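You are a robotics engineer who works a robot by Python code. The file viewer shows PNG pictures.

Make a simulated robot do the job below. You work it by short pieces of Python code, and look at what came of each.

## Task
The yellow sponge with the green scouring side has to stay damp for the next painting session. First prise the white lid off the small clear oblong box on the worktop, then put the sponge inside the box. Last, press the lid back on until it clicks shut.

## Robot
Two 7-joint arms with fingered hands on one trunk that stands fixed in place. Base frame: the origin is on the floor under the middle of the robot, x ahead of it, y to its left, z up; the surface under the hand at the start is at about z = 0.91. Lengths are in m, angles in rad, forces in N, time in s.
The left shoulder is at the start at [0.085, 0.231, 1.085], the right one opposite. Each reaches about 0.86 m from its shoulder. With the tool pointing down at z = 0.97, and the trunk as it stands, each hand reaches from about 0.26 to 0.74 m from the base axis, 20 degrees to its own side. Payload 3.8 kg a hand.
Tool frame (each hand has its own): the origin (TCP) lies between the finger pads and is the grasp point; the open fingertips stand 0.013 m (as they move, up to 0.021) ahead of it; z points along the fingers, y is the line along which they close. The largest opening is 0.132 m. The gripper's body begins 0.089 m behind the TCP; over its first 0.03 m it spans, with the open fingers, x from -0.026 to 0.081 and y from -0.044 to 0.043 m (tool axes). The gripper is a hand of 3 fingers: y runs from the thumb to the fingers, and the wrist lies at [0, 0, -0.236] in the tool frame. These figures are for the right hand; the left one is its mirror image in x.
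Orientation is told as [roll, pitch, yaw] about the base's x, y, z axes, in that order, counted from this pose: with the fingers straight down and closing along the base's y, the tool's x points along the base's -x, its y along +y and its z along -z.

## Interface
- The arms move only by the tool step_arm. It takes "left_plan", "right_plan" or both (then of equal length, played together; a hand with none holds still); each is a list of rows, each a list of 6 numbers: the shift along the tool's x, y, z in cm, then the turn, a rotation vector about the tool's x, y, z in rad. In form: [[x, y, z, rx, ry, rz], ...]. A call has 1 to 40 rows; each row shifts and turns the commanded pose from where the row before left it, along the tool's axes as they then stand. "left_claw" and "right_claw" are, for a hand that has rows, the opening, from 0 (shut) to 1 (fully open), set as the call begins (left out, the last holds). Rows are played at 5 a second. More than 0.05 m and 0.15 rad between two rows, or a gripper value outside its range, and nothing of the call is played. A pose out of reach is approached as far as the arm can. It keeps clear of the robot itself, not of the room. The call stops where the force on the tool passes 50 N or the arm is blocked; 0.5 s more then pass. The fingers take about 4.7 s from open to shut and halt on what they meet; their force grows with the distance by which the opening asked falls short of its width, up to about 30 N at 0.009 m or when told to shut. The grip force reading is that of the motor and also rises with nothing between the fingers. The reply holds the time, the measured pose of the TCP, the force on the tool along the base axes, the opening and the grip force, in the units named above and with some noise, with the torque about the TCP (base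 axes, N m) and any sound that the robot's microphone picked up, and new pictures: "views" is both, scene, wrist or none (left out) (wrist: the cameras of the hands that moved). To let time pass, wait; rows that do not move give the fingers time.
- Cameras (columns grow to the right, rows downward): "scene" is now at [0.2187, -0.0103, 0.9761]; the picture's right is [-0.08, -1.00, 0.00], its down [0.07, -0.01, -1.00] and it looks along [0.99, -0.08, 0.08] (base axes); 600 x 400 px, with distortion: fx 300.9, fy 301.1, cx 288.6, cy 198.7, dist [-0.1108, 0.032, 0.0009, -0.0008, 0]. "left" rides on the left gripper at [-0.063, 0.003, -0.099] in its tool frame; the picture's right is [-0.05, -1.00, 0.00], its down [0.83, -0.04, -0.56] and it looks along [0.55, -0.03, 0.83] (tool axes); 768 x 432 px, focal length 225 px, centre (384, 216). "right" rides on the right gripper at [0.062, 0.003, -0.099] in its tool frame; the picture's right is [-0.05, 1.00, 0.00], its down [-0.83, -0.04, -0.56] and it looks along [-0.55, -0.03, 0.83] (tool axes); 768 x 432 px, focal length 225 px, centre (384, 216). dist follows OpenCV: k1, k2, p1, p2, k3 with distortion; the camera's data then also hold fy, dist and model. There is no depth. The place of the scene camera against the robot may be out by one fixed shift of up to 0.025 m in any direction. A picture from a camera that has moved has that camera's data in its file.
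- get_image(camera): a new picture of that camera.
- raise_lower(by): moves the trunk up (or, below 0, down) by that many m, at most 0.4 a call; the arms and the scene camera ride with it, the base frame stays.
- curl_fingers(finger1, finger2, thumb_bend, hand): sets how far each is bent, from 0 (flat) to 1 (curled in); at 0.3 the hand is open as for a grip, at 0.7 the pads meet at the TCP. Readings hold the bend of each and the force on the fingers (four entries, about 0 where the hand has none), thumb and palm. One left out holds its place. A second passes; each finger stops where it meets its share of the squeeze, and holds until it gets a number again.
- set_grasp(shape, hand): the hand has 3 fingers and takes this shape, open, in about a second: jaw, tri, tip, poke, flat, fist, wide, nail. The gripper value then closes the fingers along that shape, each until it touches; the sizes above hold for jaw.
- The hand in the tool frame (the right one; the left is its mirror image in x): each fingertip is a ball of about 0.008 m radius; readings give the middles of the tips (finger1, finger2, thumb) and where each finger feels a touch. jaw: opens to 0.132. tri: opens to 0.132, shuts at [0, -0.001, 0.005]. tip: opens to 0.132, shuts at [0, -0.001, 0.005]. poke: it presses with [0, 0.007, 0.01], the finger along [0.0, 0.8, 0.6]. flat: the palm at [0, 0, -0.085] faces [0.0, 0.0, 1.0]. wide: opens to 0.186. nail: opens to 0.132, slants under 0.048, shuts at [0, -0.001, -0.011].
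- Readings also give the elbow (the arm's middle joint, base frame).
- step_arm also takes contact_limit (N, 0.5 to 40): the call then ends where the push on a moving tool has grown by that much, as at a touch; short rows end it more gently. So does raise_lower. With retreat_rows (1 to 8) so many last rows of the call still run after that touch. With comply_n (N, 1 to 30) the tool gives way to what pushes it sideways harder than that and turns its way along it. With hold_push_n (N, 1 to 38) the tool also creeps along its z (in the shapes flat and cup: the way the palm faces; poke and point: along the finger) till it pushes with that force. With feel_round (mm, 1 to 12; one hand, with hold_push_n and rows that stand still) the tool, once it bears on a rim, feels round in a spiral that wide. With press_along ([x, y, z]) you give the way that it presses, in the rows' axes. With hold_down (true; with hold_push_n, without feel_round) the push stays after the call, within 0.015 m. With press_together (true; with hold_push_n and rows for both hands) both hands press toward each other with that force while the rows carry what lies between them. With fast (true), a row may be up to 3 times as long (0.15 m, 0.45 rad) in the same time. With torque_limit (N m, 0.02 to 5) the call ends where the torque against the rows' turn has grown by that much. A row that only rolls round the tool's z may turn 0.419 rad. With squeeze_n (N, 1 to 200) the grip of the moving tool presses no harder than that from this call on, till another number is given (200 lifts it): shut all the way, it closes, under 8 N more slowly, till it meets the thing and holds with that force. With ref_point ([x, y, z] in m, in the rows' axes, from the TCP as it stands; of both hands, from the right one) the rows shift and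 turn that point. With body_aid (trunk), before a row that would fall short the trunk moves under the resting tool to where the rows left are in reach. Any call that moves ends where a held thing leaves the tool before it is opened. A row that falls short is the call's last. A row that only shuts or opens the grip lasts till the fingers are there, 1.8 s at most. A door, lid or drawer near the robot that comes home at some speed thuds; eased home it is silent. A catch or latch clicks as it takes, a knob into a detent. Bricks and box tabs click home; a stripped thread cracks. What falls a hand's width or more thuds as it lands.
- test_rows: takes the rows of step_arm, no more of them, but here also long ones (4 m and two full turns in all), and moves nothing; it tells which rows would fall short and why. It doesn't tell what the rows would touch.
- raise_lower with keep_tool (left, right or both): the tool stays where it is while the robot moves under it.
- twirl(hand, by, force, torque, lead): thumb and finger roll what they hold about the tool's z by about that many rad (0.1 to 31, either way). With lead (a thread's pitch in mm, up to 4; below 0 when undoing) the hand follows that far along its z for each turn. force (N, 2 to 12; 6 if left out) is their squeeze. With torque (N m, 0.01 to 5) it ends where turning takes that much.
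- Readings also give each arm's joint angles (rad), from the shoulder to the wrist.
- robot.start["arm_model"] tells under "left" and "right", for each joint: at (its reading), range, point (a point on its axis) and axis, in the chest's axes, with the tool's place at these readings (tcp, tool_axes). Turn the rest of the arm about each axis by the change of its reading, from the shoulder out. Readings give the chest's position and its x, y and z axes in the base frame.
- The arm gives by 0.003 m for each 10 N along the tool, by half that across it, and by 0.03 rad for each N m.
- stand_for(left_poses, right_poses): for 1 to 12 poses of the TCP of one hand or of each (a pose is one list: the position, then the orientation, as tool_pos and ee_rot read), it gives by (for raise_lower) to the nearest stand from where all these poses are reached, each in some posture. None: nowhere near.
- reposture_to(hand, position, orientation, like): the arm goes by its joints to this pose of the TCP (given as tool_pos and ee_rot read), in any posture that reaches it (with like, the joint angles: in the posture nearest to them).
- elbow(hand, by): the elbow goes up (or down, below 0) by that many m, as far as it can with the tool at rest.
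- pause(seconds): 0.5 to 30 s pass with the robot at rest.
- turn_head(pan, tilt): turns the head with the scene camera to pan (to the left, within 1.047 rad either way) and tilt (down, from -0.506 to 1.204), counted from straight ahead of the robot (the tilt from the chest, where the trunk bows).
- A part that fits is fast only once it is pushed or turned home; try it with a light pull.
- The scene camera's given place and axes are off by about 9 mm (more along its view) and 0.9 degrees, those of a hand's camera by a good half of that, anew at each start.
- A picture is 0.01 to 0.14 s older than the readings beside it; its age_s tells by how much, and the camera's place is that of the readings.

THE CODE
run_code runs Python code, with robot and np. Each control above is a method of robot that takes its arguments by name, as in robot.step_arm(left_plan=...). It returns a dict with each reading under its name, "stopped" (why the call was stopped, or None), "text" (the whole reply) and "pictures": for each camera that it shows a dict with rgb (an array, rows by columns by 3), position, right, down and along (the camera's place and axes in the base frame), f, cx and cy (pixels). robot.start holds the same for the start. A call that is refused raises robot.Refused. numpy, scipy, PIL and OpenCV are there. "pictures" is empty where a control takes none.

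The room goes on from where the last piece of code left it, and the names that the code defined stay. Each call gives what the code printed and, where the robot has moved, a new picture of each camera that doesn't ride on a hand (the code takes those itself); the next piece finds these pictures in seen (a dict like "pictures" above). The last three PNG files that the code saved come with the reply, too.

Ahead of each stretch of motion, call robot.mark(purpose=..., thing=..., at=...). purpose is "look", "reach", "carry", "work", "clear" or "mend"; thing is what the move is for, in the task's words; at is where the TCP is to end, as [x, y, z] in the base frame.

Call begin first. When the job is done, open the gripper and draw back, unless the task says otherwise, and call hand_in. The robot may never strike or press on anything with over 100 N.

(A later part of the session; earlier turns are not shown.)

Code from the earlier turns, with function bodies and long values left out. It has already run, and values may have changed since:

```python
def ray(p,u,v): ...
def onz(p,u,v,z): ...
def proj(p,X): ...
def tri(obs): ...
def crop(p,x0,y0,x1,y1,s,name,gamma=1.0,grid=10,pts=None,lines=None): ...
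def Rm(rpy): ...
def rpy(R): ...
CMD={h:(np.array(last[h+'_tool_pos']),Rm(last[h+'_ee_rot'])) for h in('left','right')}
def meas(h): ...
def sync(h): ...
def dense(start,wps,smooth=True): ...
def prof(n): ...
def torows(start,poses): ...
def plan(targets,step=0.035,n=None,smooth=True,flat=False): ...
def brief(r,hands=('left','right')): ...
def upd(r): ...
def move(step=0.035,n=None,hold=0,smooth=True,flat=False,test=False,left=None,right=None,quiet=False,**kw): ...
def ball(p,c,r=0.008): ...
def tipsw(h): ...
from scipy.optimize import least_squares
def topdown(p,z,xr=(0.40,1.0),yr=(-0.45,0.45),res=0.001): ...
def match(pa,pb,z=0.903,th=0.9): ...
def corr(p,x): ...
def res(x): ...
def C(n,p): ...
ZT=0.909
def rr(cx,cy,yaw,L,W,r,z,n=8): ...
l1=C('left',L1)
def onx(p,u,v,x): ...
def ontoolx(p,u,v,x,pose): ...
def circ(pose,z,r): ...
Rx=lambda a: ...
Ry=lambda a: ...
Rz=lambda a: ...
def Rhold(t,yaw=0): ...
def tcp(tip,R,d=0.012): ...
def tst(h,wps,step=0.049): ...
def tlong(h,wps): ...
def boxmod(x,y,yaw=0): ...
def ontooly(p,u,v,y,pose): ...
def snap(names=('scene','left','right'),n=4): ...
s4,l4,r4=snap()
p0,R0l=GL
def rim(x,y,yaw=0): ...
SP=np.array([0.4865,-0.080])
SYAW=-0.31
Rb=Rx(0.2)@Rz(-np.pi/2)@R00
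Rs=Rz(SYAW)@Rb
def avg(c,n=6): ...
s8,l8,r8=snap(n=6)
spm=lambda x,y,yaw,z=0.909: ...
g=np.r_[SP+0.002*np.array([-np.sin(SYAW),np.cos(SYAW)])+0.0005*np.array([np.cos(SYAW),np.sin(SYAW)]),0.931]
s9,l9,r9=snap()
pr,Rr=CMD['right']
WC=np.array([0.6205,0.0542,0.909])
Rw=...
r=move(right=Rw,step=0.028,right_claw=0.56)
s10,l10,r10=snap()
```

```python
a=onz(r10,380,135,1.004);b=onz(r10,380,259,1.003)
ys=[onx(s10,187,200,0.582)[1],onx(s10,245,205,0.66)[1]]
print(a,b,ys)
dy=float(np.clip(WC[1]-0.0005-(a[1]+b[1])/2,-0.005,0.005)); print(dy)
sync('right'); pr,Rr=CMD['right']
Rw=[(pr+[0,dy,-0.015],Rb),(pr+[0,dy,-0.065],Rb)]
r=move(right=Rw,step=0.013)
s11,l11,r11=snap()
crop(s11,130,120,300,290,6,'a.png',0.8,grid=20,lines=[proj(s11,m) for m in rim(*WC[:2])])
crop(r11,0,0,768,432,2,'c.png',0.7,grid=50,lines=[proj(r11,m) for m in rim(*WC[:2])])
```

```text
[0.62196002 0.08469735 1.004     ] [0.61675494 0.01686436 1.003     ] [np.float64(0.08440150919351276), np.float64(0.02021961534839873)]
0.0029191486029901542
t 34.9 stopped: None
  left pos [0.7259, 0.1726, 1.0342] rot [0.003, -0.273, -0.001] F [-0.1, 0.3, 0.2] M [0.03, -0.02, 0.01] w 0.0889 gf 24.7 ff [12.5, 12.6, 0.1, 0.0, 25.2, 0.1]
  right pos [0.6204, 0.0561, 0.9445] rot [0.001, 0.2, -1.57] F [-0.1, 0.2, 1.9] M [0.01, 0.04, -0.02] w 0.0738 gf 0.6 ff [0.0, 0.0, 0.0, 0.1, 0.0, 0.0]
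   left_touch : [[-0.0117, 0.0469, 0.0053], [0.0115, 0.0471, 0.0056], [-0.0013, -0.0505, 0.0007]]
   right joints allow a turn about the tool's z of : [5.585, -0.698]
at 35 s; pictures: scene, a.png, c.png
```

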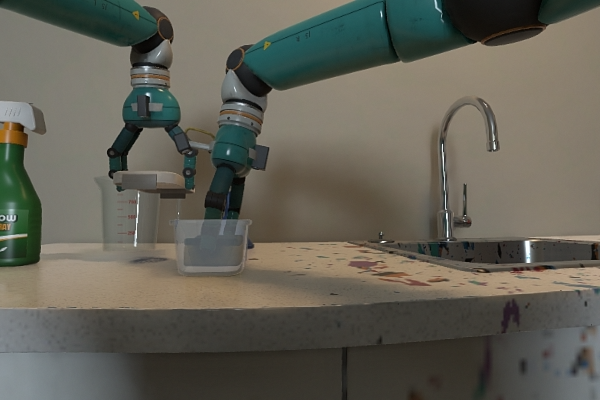

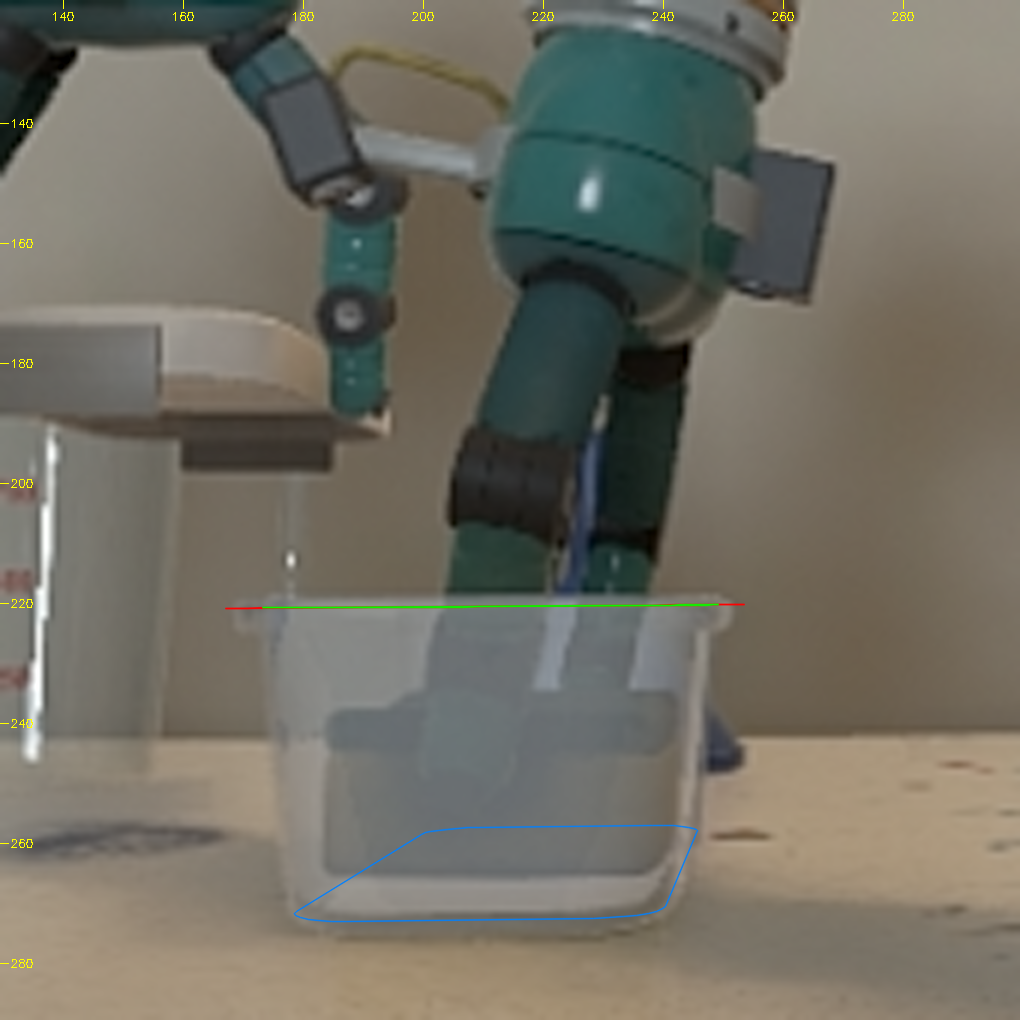

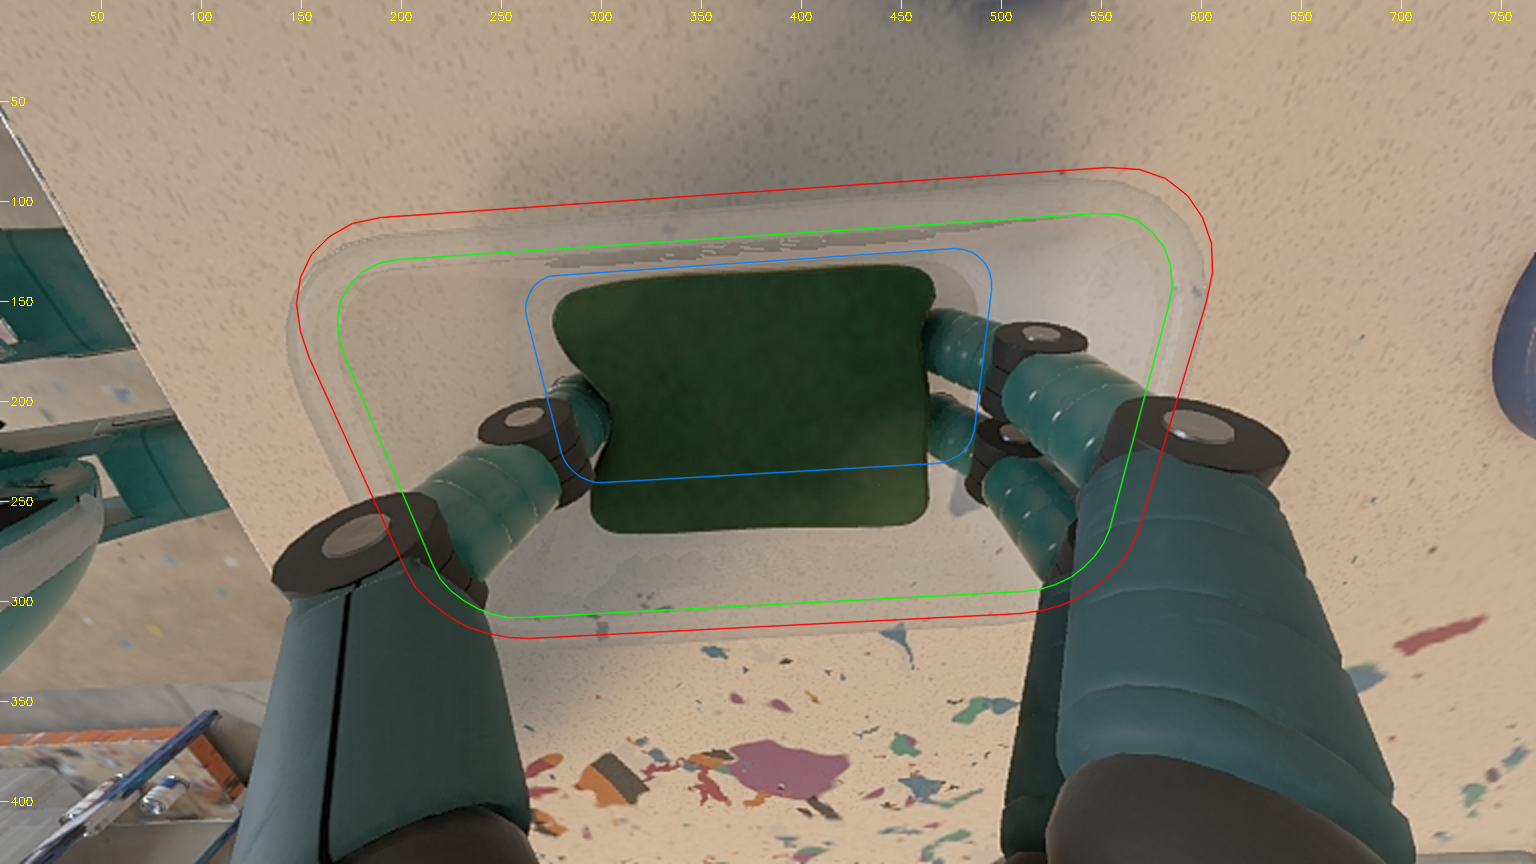

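```python
sync('right'); pr,Rr=CMD['right']
robot.mark(purpose='clear',thing='yellow sponge',at=list(pr+[0,-0.012,0.065]))
r=move(right=(pr+[-0.0005,0,-0.001],Rb),n=1,hold=3,right_claw=0.72)
print(r['right_fingertips'])
r=move(right=(pr+[-0.0005,-0.012,0.065],Rb),step=0.018)
s12,l12,r12=snap(n=6)
crop(s12,130,120,300,290,6,'a.png',0.8,grid=20,lines=[proj(s12,m) for m in rim(*WC[:2])])
crop(r12,220,60,550,260,5,'b.png',1.3,grid=20)
crop(r12,220,60,550,260,5,'c.png',1.3,grid=20,lines=[proj(r12,m) for m in rim(*WC[:2])])
```

```text
t 36.1 stopped: None
  left pos [0.7259, 0.1726, 1.0342] rot [0.003, -0.273, -0.001] F [-1.0, 0.3, -0.6] M [0.01, 0.02, 0.03] w 0.0889 gf 25.3 ff [12.6, 12.8, 0.0, 0.1, 25.2, 0.0]
  right pos [0.6209, 0.0576, 0.9432] rot [0.001, 0.2, -1.57] F [0.0, 0.3, -0.8] M [0.02, 0.04, 0.04] w 0.096 gf 0.1 ff [0.0, 0.1, 0.0, 0.1, 0.1, 0.0]
   left_mean force : [-0.13, 0.37, -0.27]
   left_touch : [[-0.0127, 0.0479, 0.005], [0.0112, 0.0475, 0.004], [0.0001, -0.0499, 0.001]]
   right_mean force : [-0.35, -0.01, 0.1]
   right joints allow a turn about the tool's z of : [5.585, -0.698]
[[0.0123, 0.0565, 0.0047], [-0.0116, 0.0554, 0.005], [0.0, -0.0564, 0.0041]]
t 37.8 stopped: None
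  left pos [0.7259, 0.1725, 1.0341] rot [0.003, -0.273, -0.001] F [-0.9, -1.1, 0.1] M [0.0, 0.03, -0.02] w 0.0889 gf 25.0 ff [12.5, 12.7, 0.0, 0.0, 25.2, 0.1]
  right pos [0.6201, 0.0442, 1.0074] rot [0.001, 0.2, -1.57] F [0.3, 0.0, -0.5] M [0.01, -0.03, 0.02] w 0.0962 gf 0.2 ff [0.0, 0.1, 0.0, 0.0, 0.1, 0.0]
   left_touch : [[-0.0121, 0.0474, 0.0049], [0.0121, 0.0474, 0.0053], [0.0, -0.0495, 0.0008]]
   right joints allow a turn about the tool's z of : [5.585, -0.698]
at 38 s; pictures: scene, a.png, b.png, c.png
```

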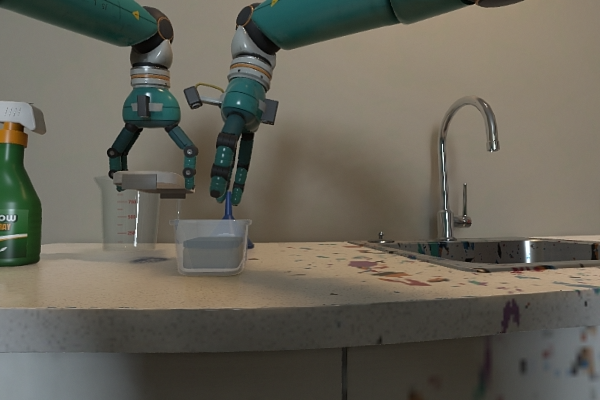

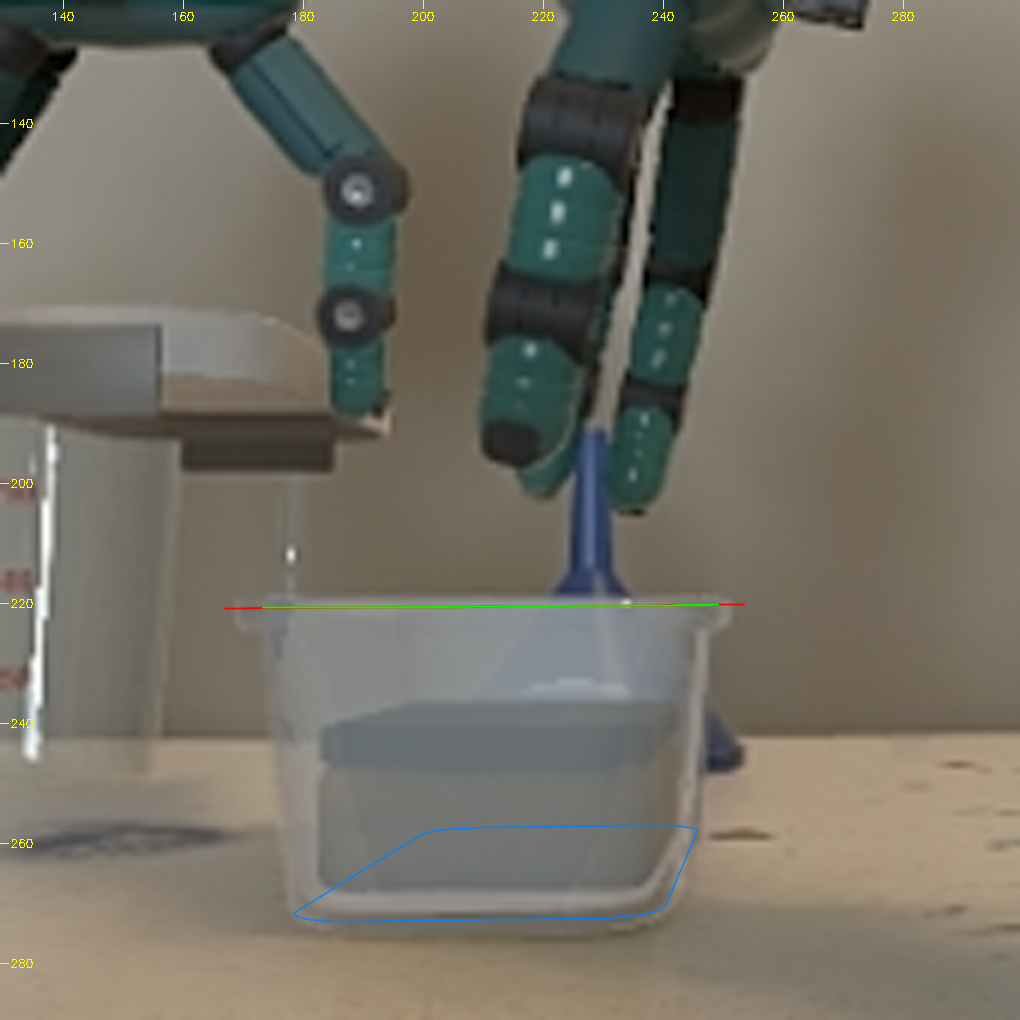

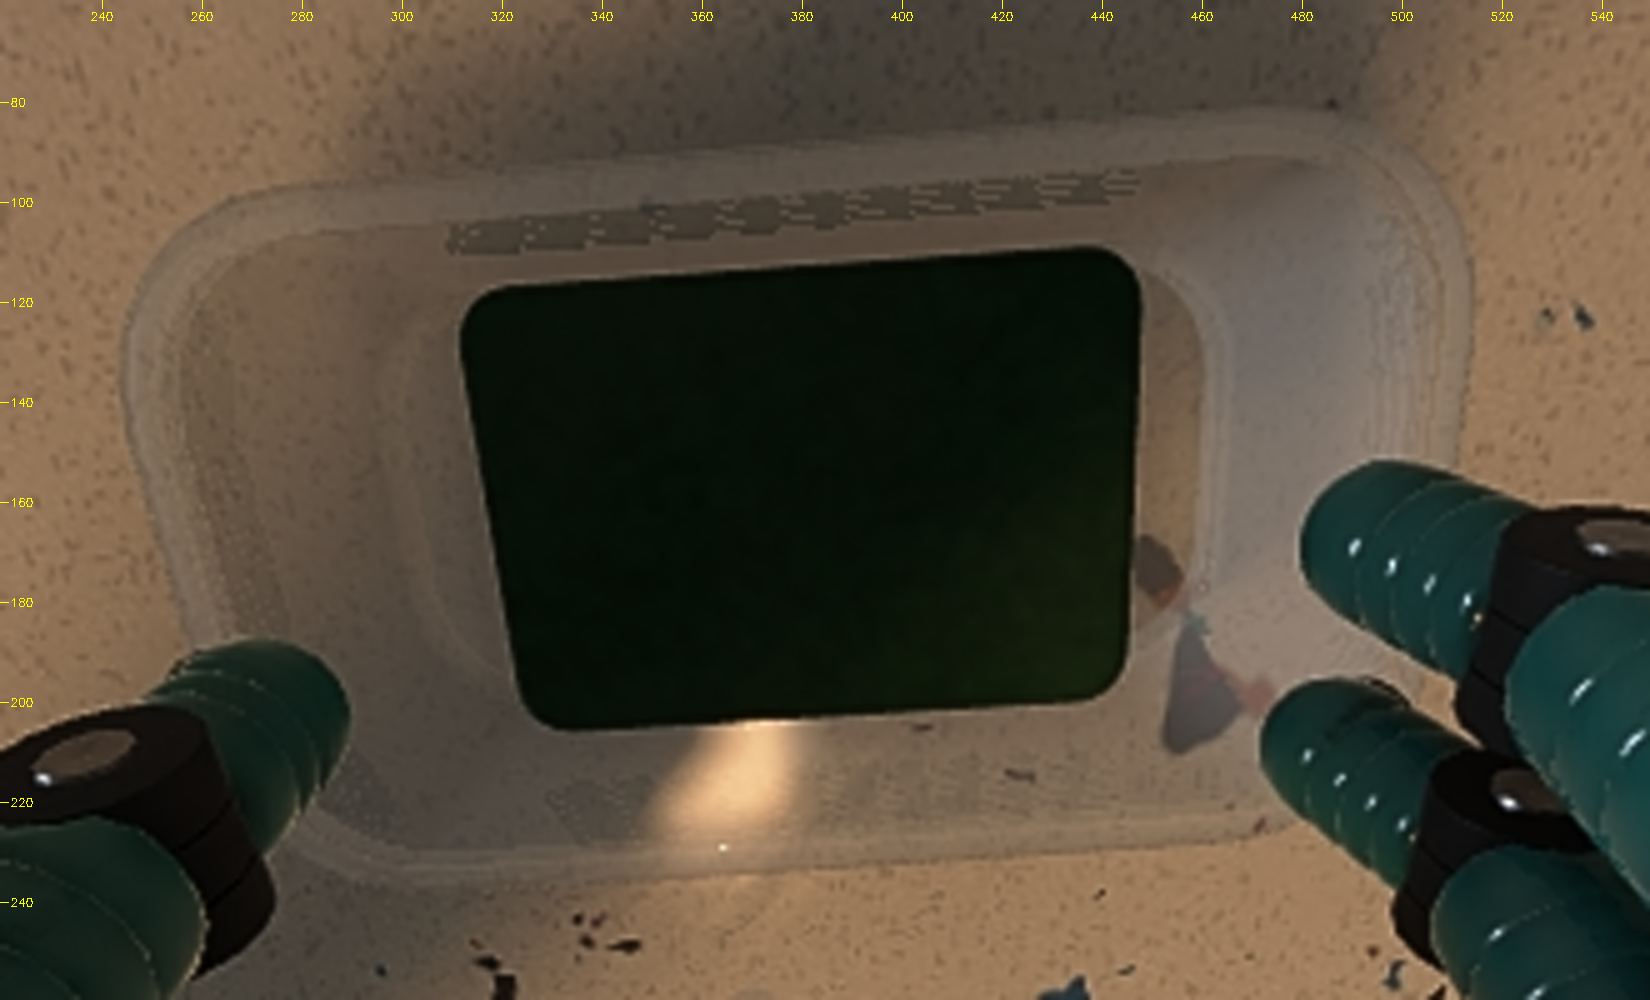

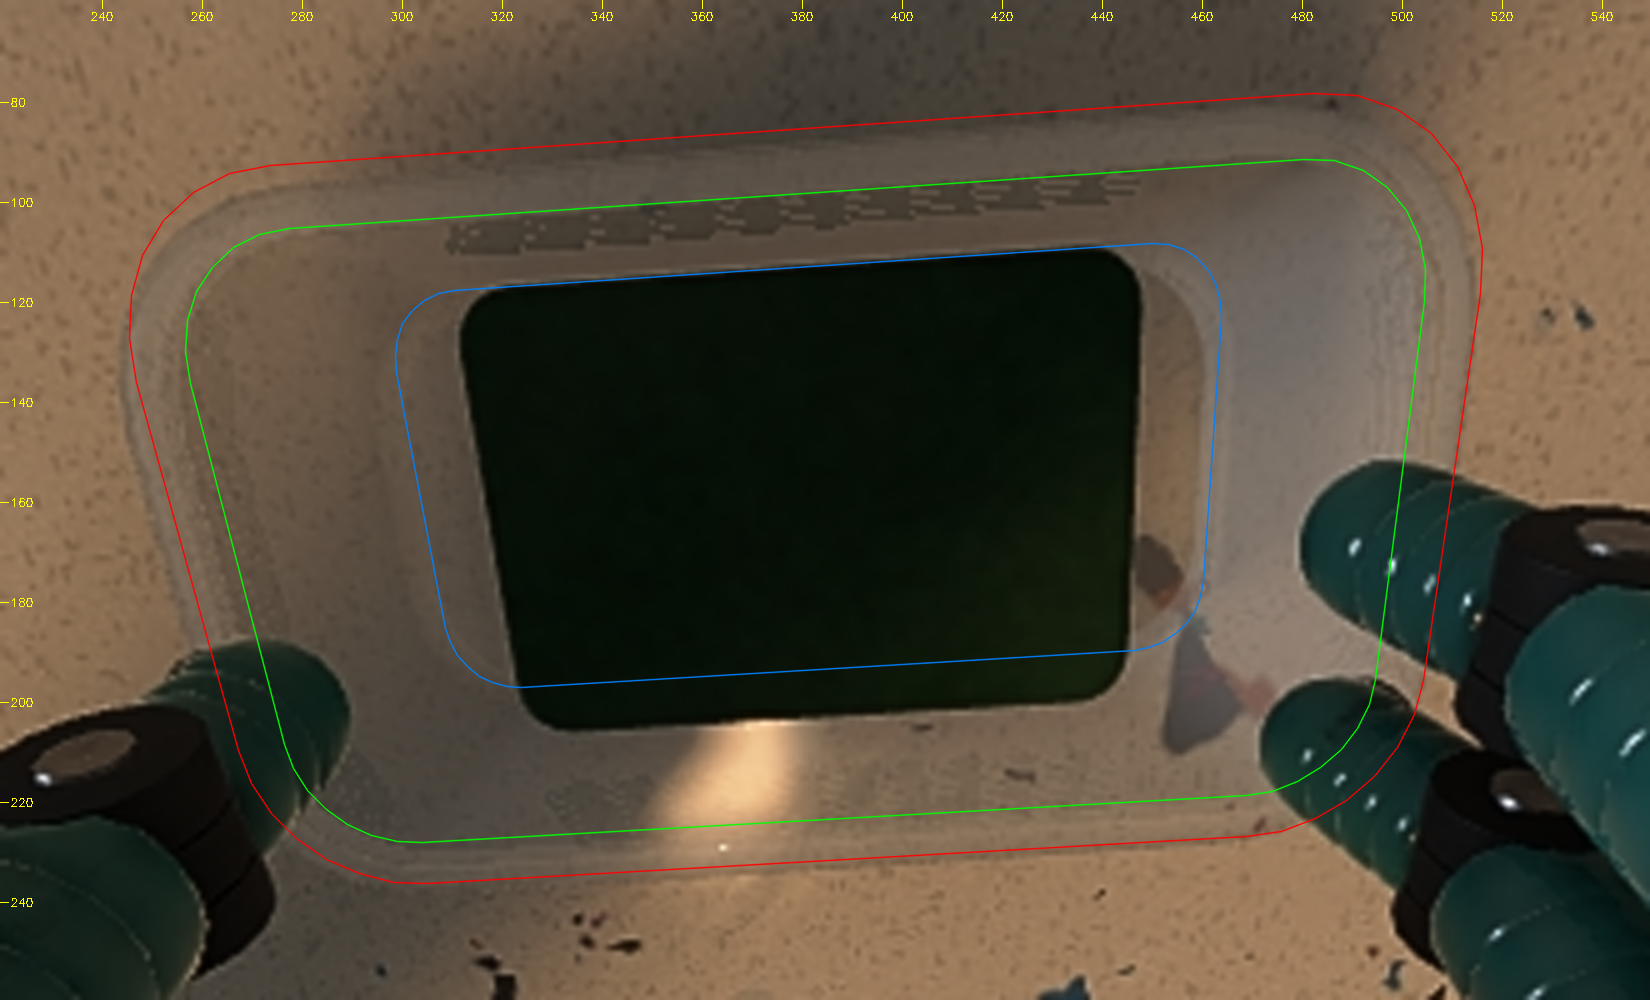

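```python
for nm,uvs in [('left',[(300,94.5),(380,88.3),(460,81.7)]),('right',[(310,236.7),(390,232.8),(460,228.5)]),('near',[(246.5,150),(255,180)]),('far',[(514,125),(511,150)])]:
    print(nm,[np.round(onz(r12,*uv,0.968)[:2],4).tolist() for uv in uvs])
sync('left');sync('right')
seat=p0+np.array([-0.1200,-0.1190,0])
Lw=[(p0+[-0.035,-0.025,0.060],R0l),(seat+[0.012,0.012,0.042],R0l),(seat+[0,0,0.022],R0l)]
Rw=[([0.585,-0.06,1.04],Rb),([0.50,-0.19,1.09],Rz(-0.4)@Rb)]
move(left=Lw,right=Rw,test=True)
robot.mark(purpose='carry',thing='white lid',at=list(seat))
r=move(left=Lw,right=Rw,step=0.03)
s13,l13=snap(('scene','left'),n=6)
crop(s13,150,170,280,285,9,'a.png',0.9,grid=10)
crop(l13,0,0,768,432,2,'b.png',0.9,grid=50,lines=[proj(l13,m) for m in rim(0.6195,0.0528)])
```

```text
left [[0.5763, 0.0982], [0.6221, 0.0986], [0.6672, 0.0991]]
right [[0.565, 0.0075], [0.6231, 0.0069], [0.6734, 0.0072]]
near [[0.5369, 0.07], [0.5369, 0.051]]
far [[0.7012, 0.0744], [0.7017, 0.0599]]
11 rows: every row is in reach
left fingertips at the last pose, as now bent (base frame): [[0.619, 0.107, 0.991], [0.596, 0.107, 0.985], [0.607, -0.001, 0.99]]
right fingertips at the last pose, as now bent (base frame): [[0.557, -0.199, 1.088], [0.548, -0.221, 1.083], [0.449, -0.167, 1.087]]
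t 40.7 stopped: None
  left pos [0.6064, 0.0551, 0.9924] rot [-0.014, -0.276, 0.003] F [-0.1, 0.5, 0.8] M [-0.03, 0.02, -0.01] w 0.0889 gf 25.0 ff [12.4, 12.6, 0.0, 0.0, 25.0, 0.0]
  right pos [0.4997, -0.1899, 1.0919] rot [-0.001, 0.206, -1.97] F [-0.6, -0.1, 0.2] M [-0.01, -0.01, 0.02] w 0.0962 gf 0.1 ff [0.0, 0.1, 0.0, 0.1, 0.0, 0.1]
   left_touch : [[-0.0122, 0.0472, 0.0051], [0.0115, 0.0464, 0.0058], [0.0007, -0.0499, 0.001]]
   left joints allow a turn about the tool's z of : [2.443, -3.491]
   right joints allow a turn about the tool's z of : [4.887, -1.222]
at 41 s; pictures: scene, a.png, b.png
```

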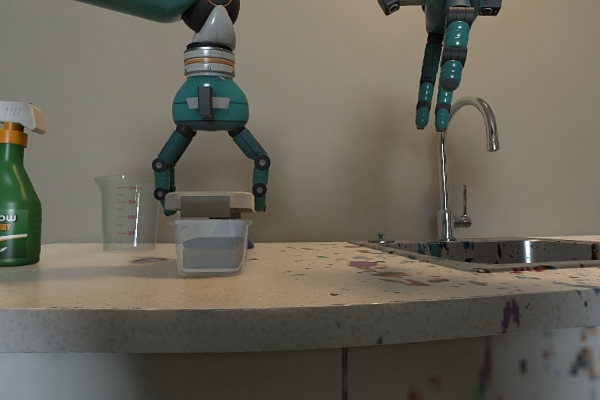

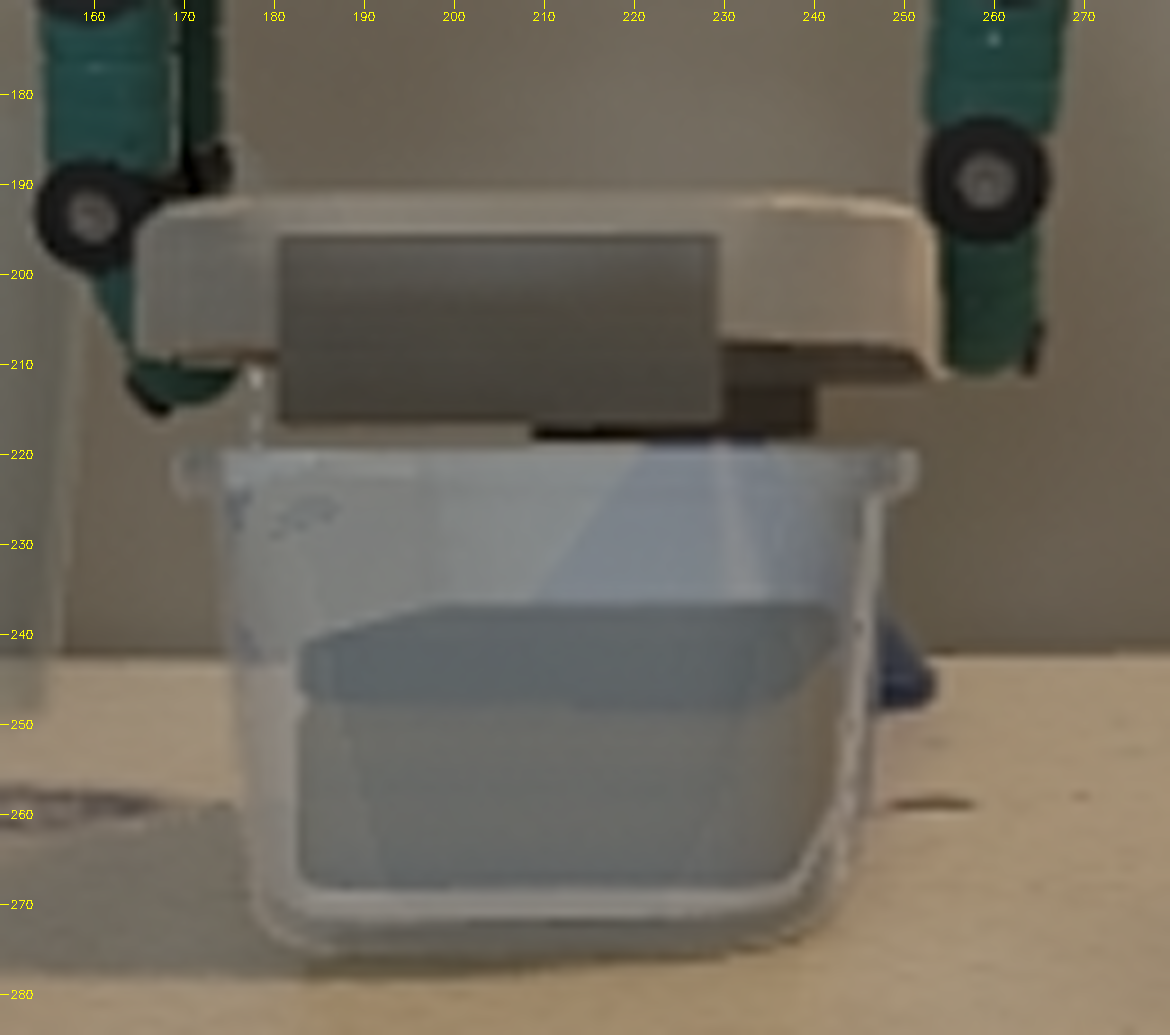

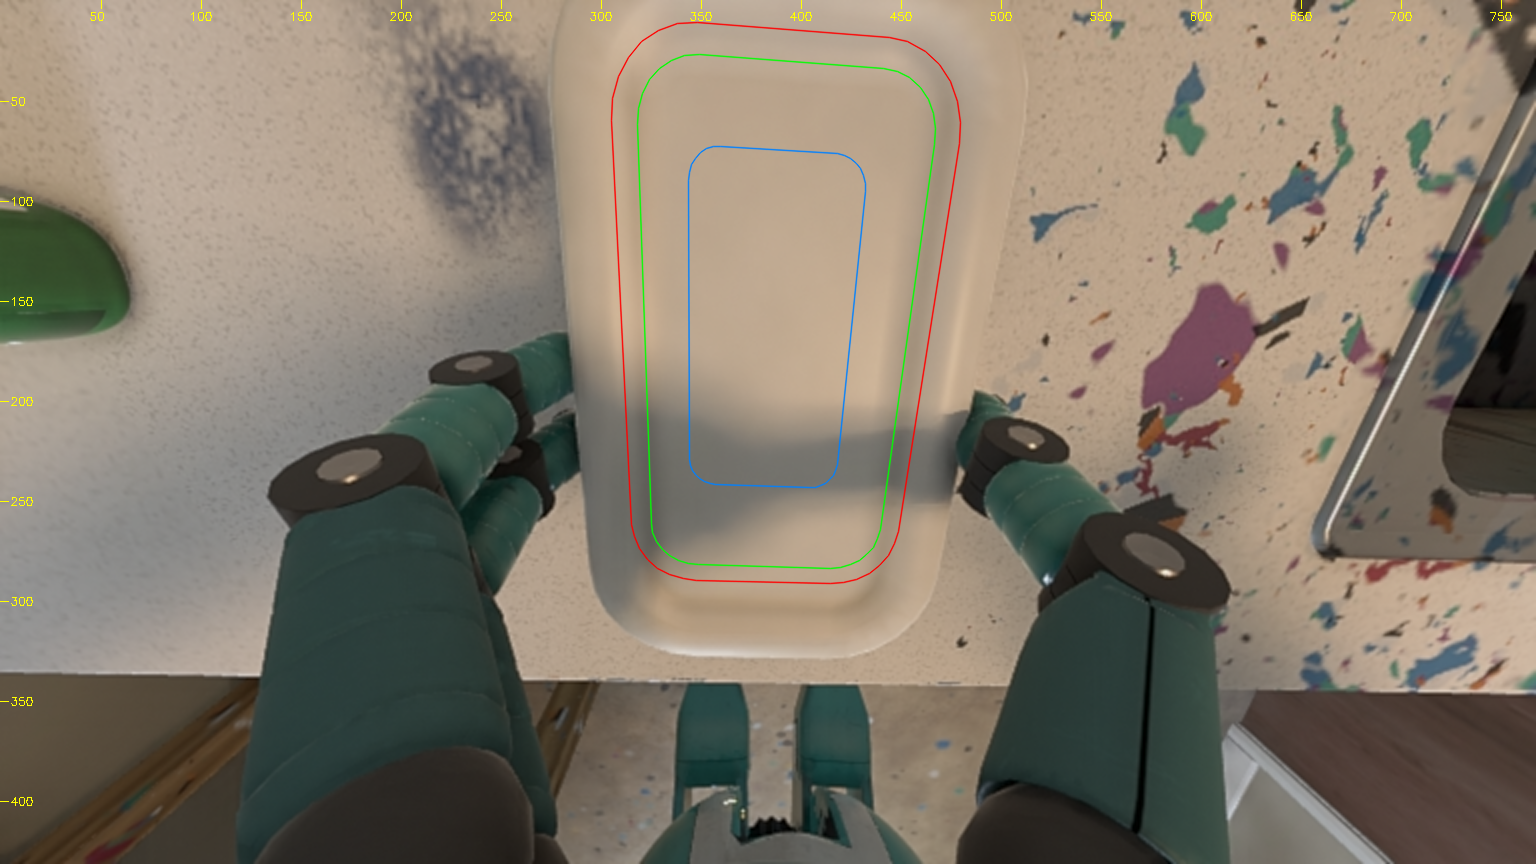

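```python
def pnp(ref,p,th=0.85):
    ms=match(ref,p,ZT,th)
    X=np.array([onz(ref,*m[0],ZT) for m in ms]);U=np.array([m[1] for m in ms])
    f=lambda x:np.r_[((proj(corr(p,x),X)-U)/0.7).ravel(),x[:3]/0.0015,x[3:]/0.005]
    s=least_squares(f,np.zeros(6),loss='cauchy',x_scale=0.002)
    print(len(ms),np.round(corr(p,s.x)['position']-p['position'],4),np.round(s.x[3:],4),np.median(np.abs(s.fun)))
    return corr(p,s.x)
l4p,l13p,r12p=pnp(l1,l4),pnp(l1,l13),pnp(l1,r12)
def frame(p): return np.stack([p['right'],p['down'],p['along']],1),p['position']
def carry(X,a,b):
    A,oa=frame(a);B,ob=frame(b); return (np.array(X)-oa)@A@B.T+ob
lid0=np.array([[0.740,0.1726,0.968],[0.656,0.1730,0.968],[0.824,0.1722,0.968]])
print('lid now (vision)',carry(lid0,l4p,l13p));print('lid now (kin)',carry(lid0,l4,l13))
for nm,uvs in [('left',[(300,94.5),(380,88.3),(460,81.7)]),('right',[(310,236.7),(390,232.8),(460,228.5)]),('near',[(246.5,150),(255,180)]),('far',[(514,125),(511,150)])]:
    print(nm,[np.round(onz(r12p,*uv,0.968)[:2],4).tolist() for uv in uvs])
zl=0.974+0.0212
print('lid outline',[np.round(onz(l13p,*uv,zl)[:2],4).tolist() for uv in[(380,328.5),(275,60),(293,270),(512,60),(470,275)]])
for x in (0.533,0.535,0.537): print(x,onx(s13,180.4,205,x),onx(s13,229.4,205,x))
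print(onx(s13,208.6,217,0.705),onx(s13,240,217,0.705))
```

```text
70 [0.0005 0.0012 0.0002] [ 0.0003 -0.0016 -0.0022] 0.11719559260998025
54 [ 0.0002 -0.0001 -0.001 ] [-0.0006  0.0002  0.0021] 0.25517583748954364
79 [ 0.002   0.     -0.0014] [ 0.0041 -0.0049  0.0005] 0.09494090427772835
lid now (vision) [[0.6186966  0.05377297 0.98898087]
 [0.53469643 0.05400157 0.98893984]
 [0.70269678 0.05354438 0.9890219 ]]
lid now (kin) [[0.61913115 0.05528029 0.9900982 ]
 [0.53513071 0.05520902 0.99000803]
 [0.70313159 0.05535156 0.99018838]]
left [[0.5781, 0.0989], [0.6236, 0.0991], [0.6683, 0.0995]]
right [[0.5669, 0.009], [0.6244, 0.0085], [0.674, 0.0087]]
near [[0.5389, 0.071], [0.539, 0.0521]]
far [[0.7017, 0.075], [0.7021, 0.0606]]
lid outline [[0.5318, 0.0538], [0.6697, 0.103], [0.5711, 0.1031], [0.6754, 0.004], [0.5707, 0.0044]]
0.533 [0.533      0.07879328 0.9841102 ] [0.533      0.0289387  0.98383917]
0.535 [0.535      0.07932591 0.98421373] [0.535      0.02915072 0.98394095]
0.537 [0.537      0.07985853 0.98431725] [0.537      0.02936273 0.98404274]
[0.705      0.07992878 0.97376567] [0.705      0.03038306 0.97340184]
at 41 s; pictures: none, as the robot has not moved
```

```python
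sync('left'); pl,Rl=CMD['left']
Rseat=Rm([-0.002,-0.275,0.002])
seat=np.array([pl[0]+0.0008,pl[1]-0.0003,0.9713])
robot.mark(purpose='carry',thing='white lid',at=list(seat))
r=move(left=[(seat+[0,0,0.014],Rseat),(seat+[0,0,0.0005],Rseat)],step=0.004,flat=True,contact_limit=6)
s14,l14=snap(('scene','left'),n=4)
crop(s14,150,170,280,285,9,'a.png',0.9,grid=10)
crop(l14,0,0,768,432,2,'b.png',0.9,grid=50)
```

```text
t 42.1 stopped: None
  left pos [0.6067, 0.0549, 0.976] rot [-0.005, -0.28, 0.0] F [-0.2, 0.0, 4.7] M [0.16, -0.11, 0.0] w 0.0889 gf 24.7 ff [12.6, 13.0, 0.1, 0.0, 25.1, 0.0]
  right pos [0.4996, -0.1895, 1.0919] rot [-0.001, 0.206, -1.97] F [0.6, 0.8, -0.1] M [0.02, 0.0, 0.03] w 0.0962 gf 0.0 ff [0.1, 0.1, 0.1, 0.0, 0.0, 0.0]
   left_touch : [[-0.0118, 0.0479, 0.0047], [0.0104, 0.0468, 0.005], [-0.0001, -0.0503, 0.0009]]
   left joints allow a turn about the tool's z of : [2.443, -3.491]
at 42 s; pictures: scene, a.png, b.png
```

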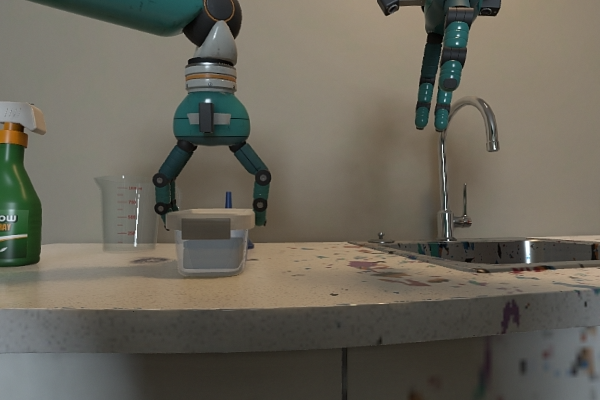

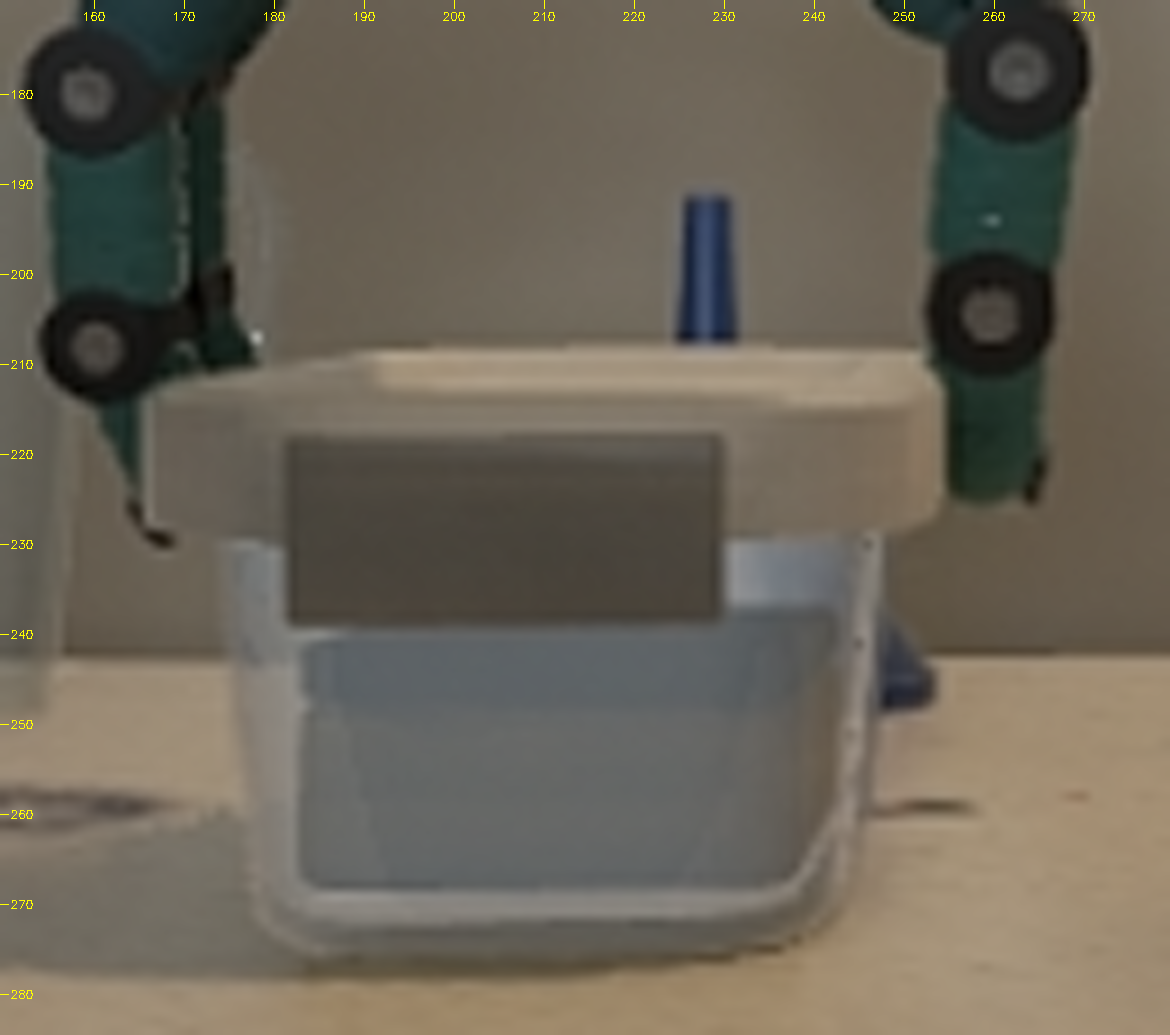

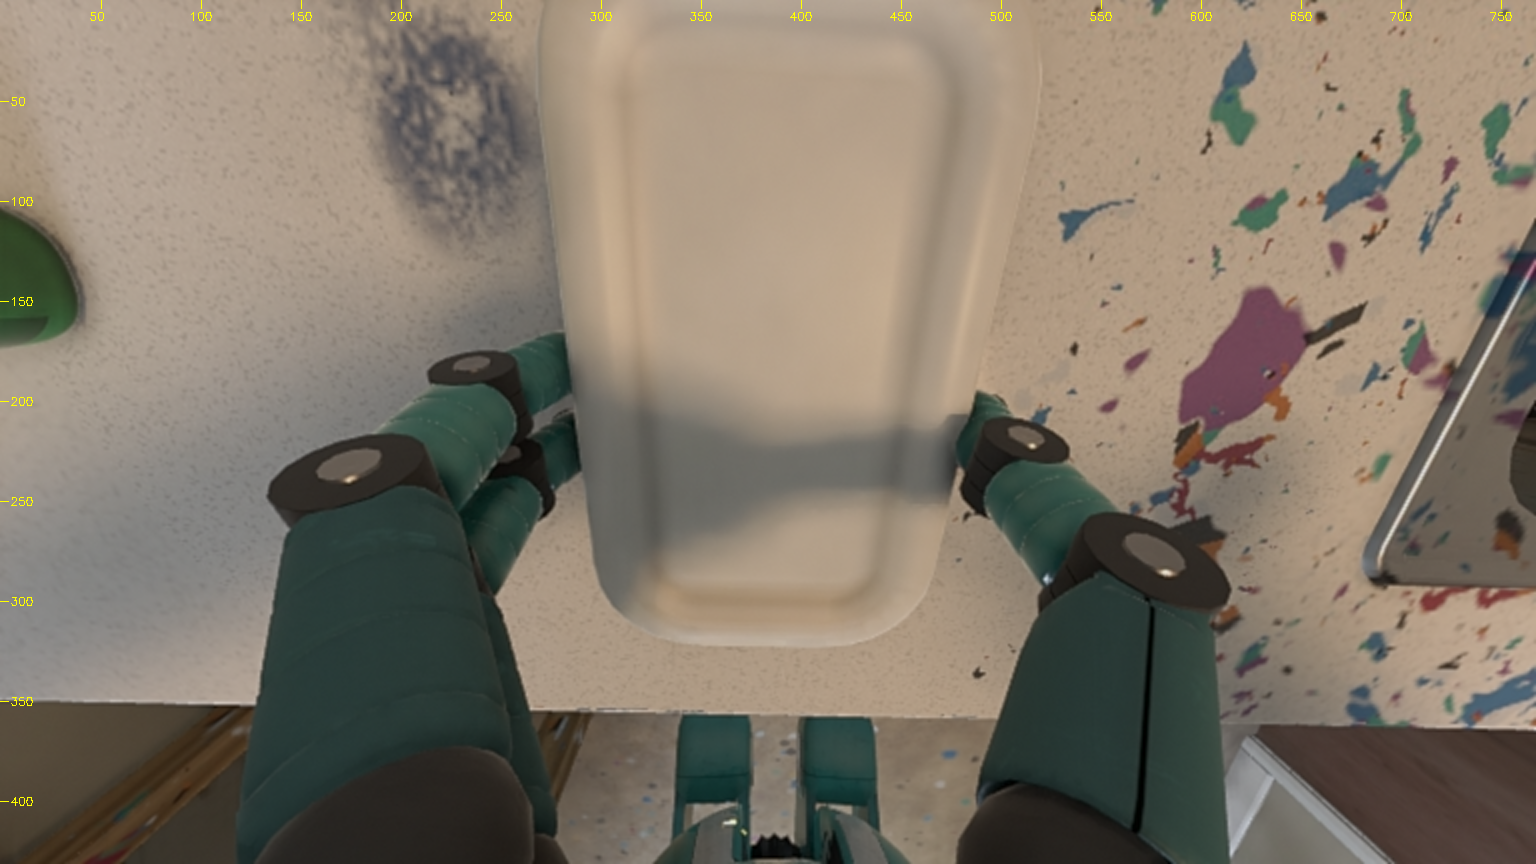

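```python
print(r['text'])
print('near tab top',onx(s14,205,218,0.535),'far top',onx(s14,225,208.2,0.70))
crop(s14,155,195,270,250,13,'a.png',0.9,grid=10)
crop(s12,155,195,270,250,13,'b.png',0.9,grid=10)
r14=C('right',avg('right'));crop(r14,0,0,768,432,2,'c.png',0.9,grid=50)
```

```text
clock: 42.1
left_tool_pos: [0.6067, 0.0549, 0.976]
left_ee_rot: [-0.005, -0.28, 0.0]
left_contact_force: [-0.2, 0.0, 4.7]
left_moment: [0.16, -0.11, 0.0]
left_gripper_width: 0.0889
left_finger_force: 24.7
left_shape: jaw
left_bend: [0.43, 0.43, 0.43]
left_finger forces: [12.6, 13.0, 0.1, 0.0, 25.1, 0.0]
left_fingertips: [[-0.0122, 0.052, 0.005], [0.0121, 0.0524, 0.0053], [-0.0005, -0.0558, 0.0035]]
left_touch: [[-0.0118, 0.0479, 0.0047], [0.0104, 0.0468, 0.005], [-0.0001, -0.0503, 0.0009]]
left_joint angles: [2.347, 0.848, -1.525, 1.464, -1.45, 1.436, -0.452]
left_elbow: [0.381, 0.3108, 1.1913]
right_tool_pos: [0.4996, -0.1895, 1.0919]
right_ee_rot: [-0.001, 0.206, -1.97]
right_contact_force: [0.6, 0.8, -0.1]
right_moment: [0.02, 0.0, 0.03]
right_gripper_width: 0.0962
right_finger_force: 0.0
right_shape: jaw
right_bend: [0.41, 0.41, 0.41]
right_finger forces: [0.1, 0.1, 0.1, 0.0, 0.0, 0.0]
right_fingertips: [[0.0123, 0.0565, 0.0047], [-0.0116, 0.0554, 0.005], [0.0, -0.0564, 0.0041]]
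right_joint angles: [2.51, 1.347, -1.475, 1.662, -1.021, 1.642, -1.827]
right_elbow: [0.2867, -0.4397, 1.2266]
left joints allow a turn about the tool's z of: [2.443, -3.491]
trunk travel left (down, up): [-0.366, 0.115]
chest position: [0.0433, -0.0003, 1.0657]
chest axes: [[0.8861, 0.0, -0.4635], [0.0, 1.0, 0.0], [0.4635, 0.0, 0.8861]]
head pan, tilt: [-0.082, -0.075]
near tab top [0.535      0.05412091 0.97106869] far top [0.7        0.05356184 0.98774665]
at 42 s; pictures: a.png, b.png, c.png
```

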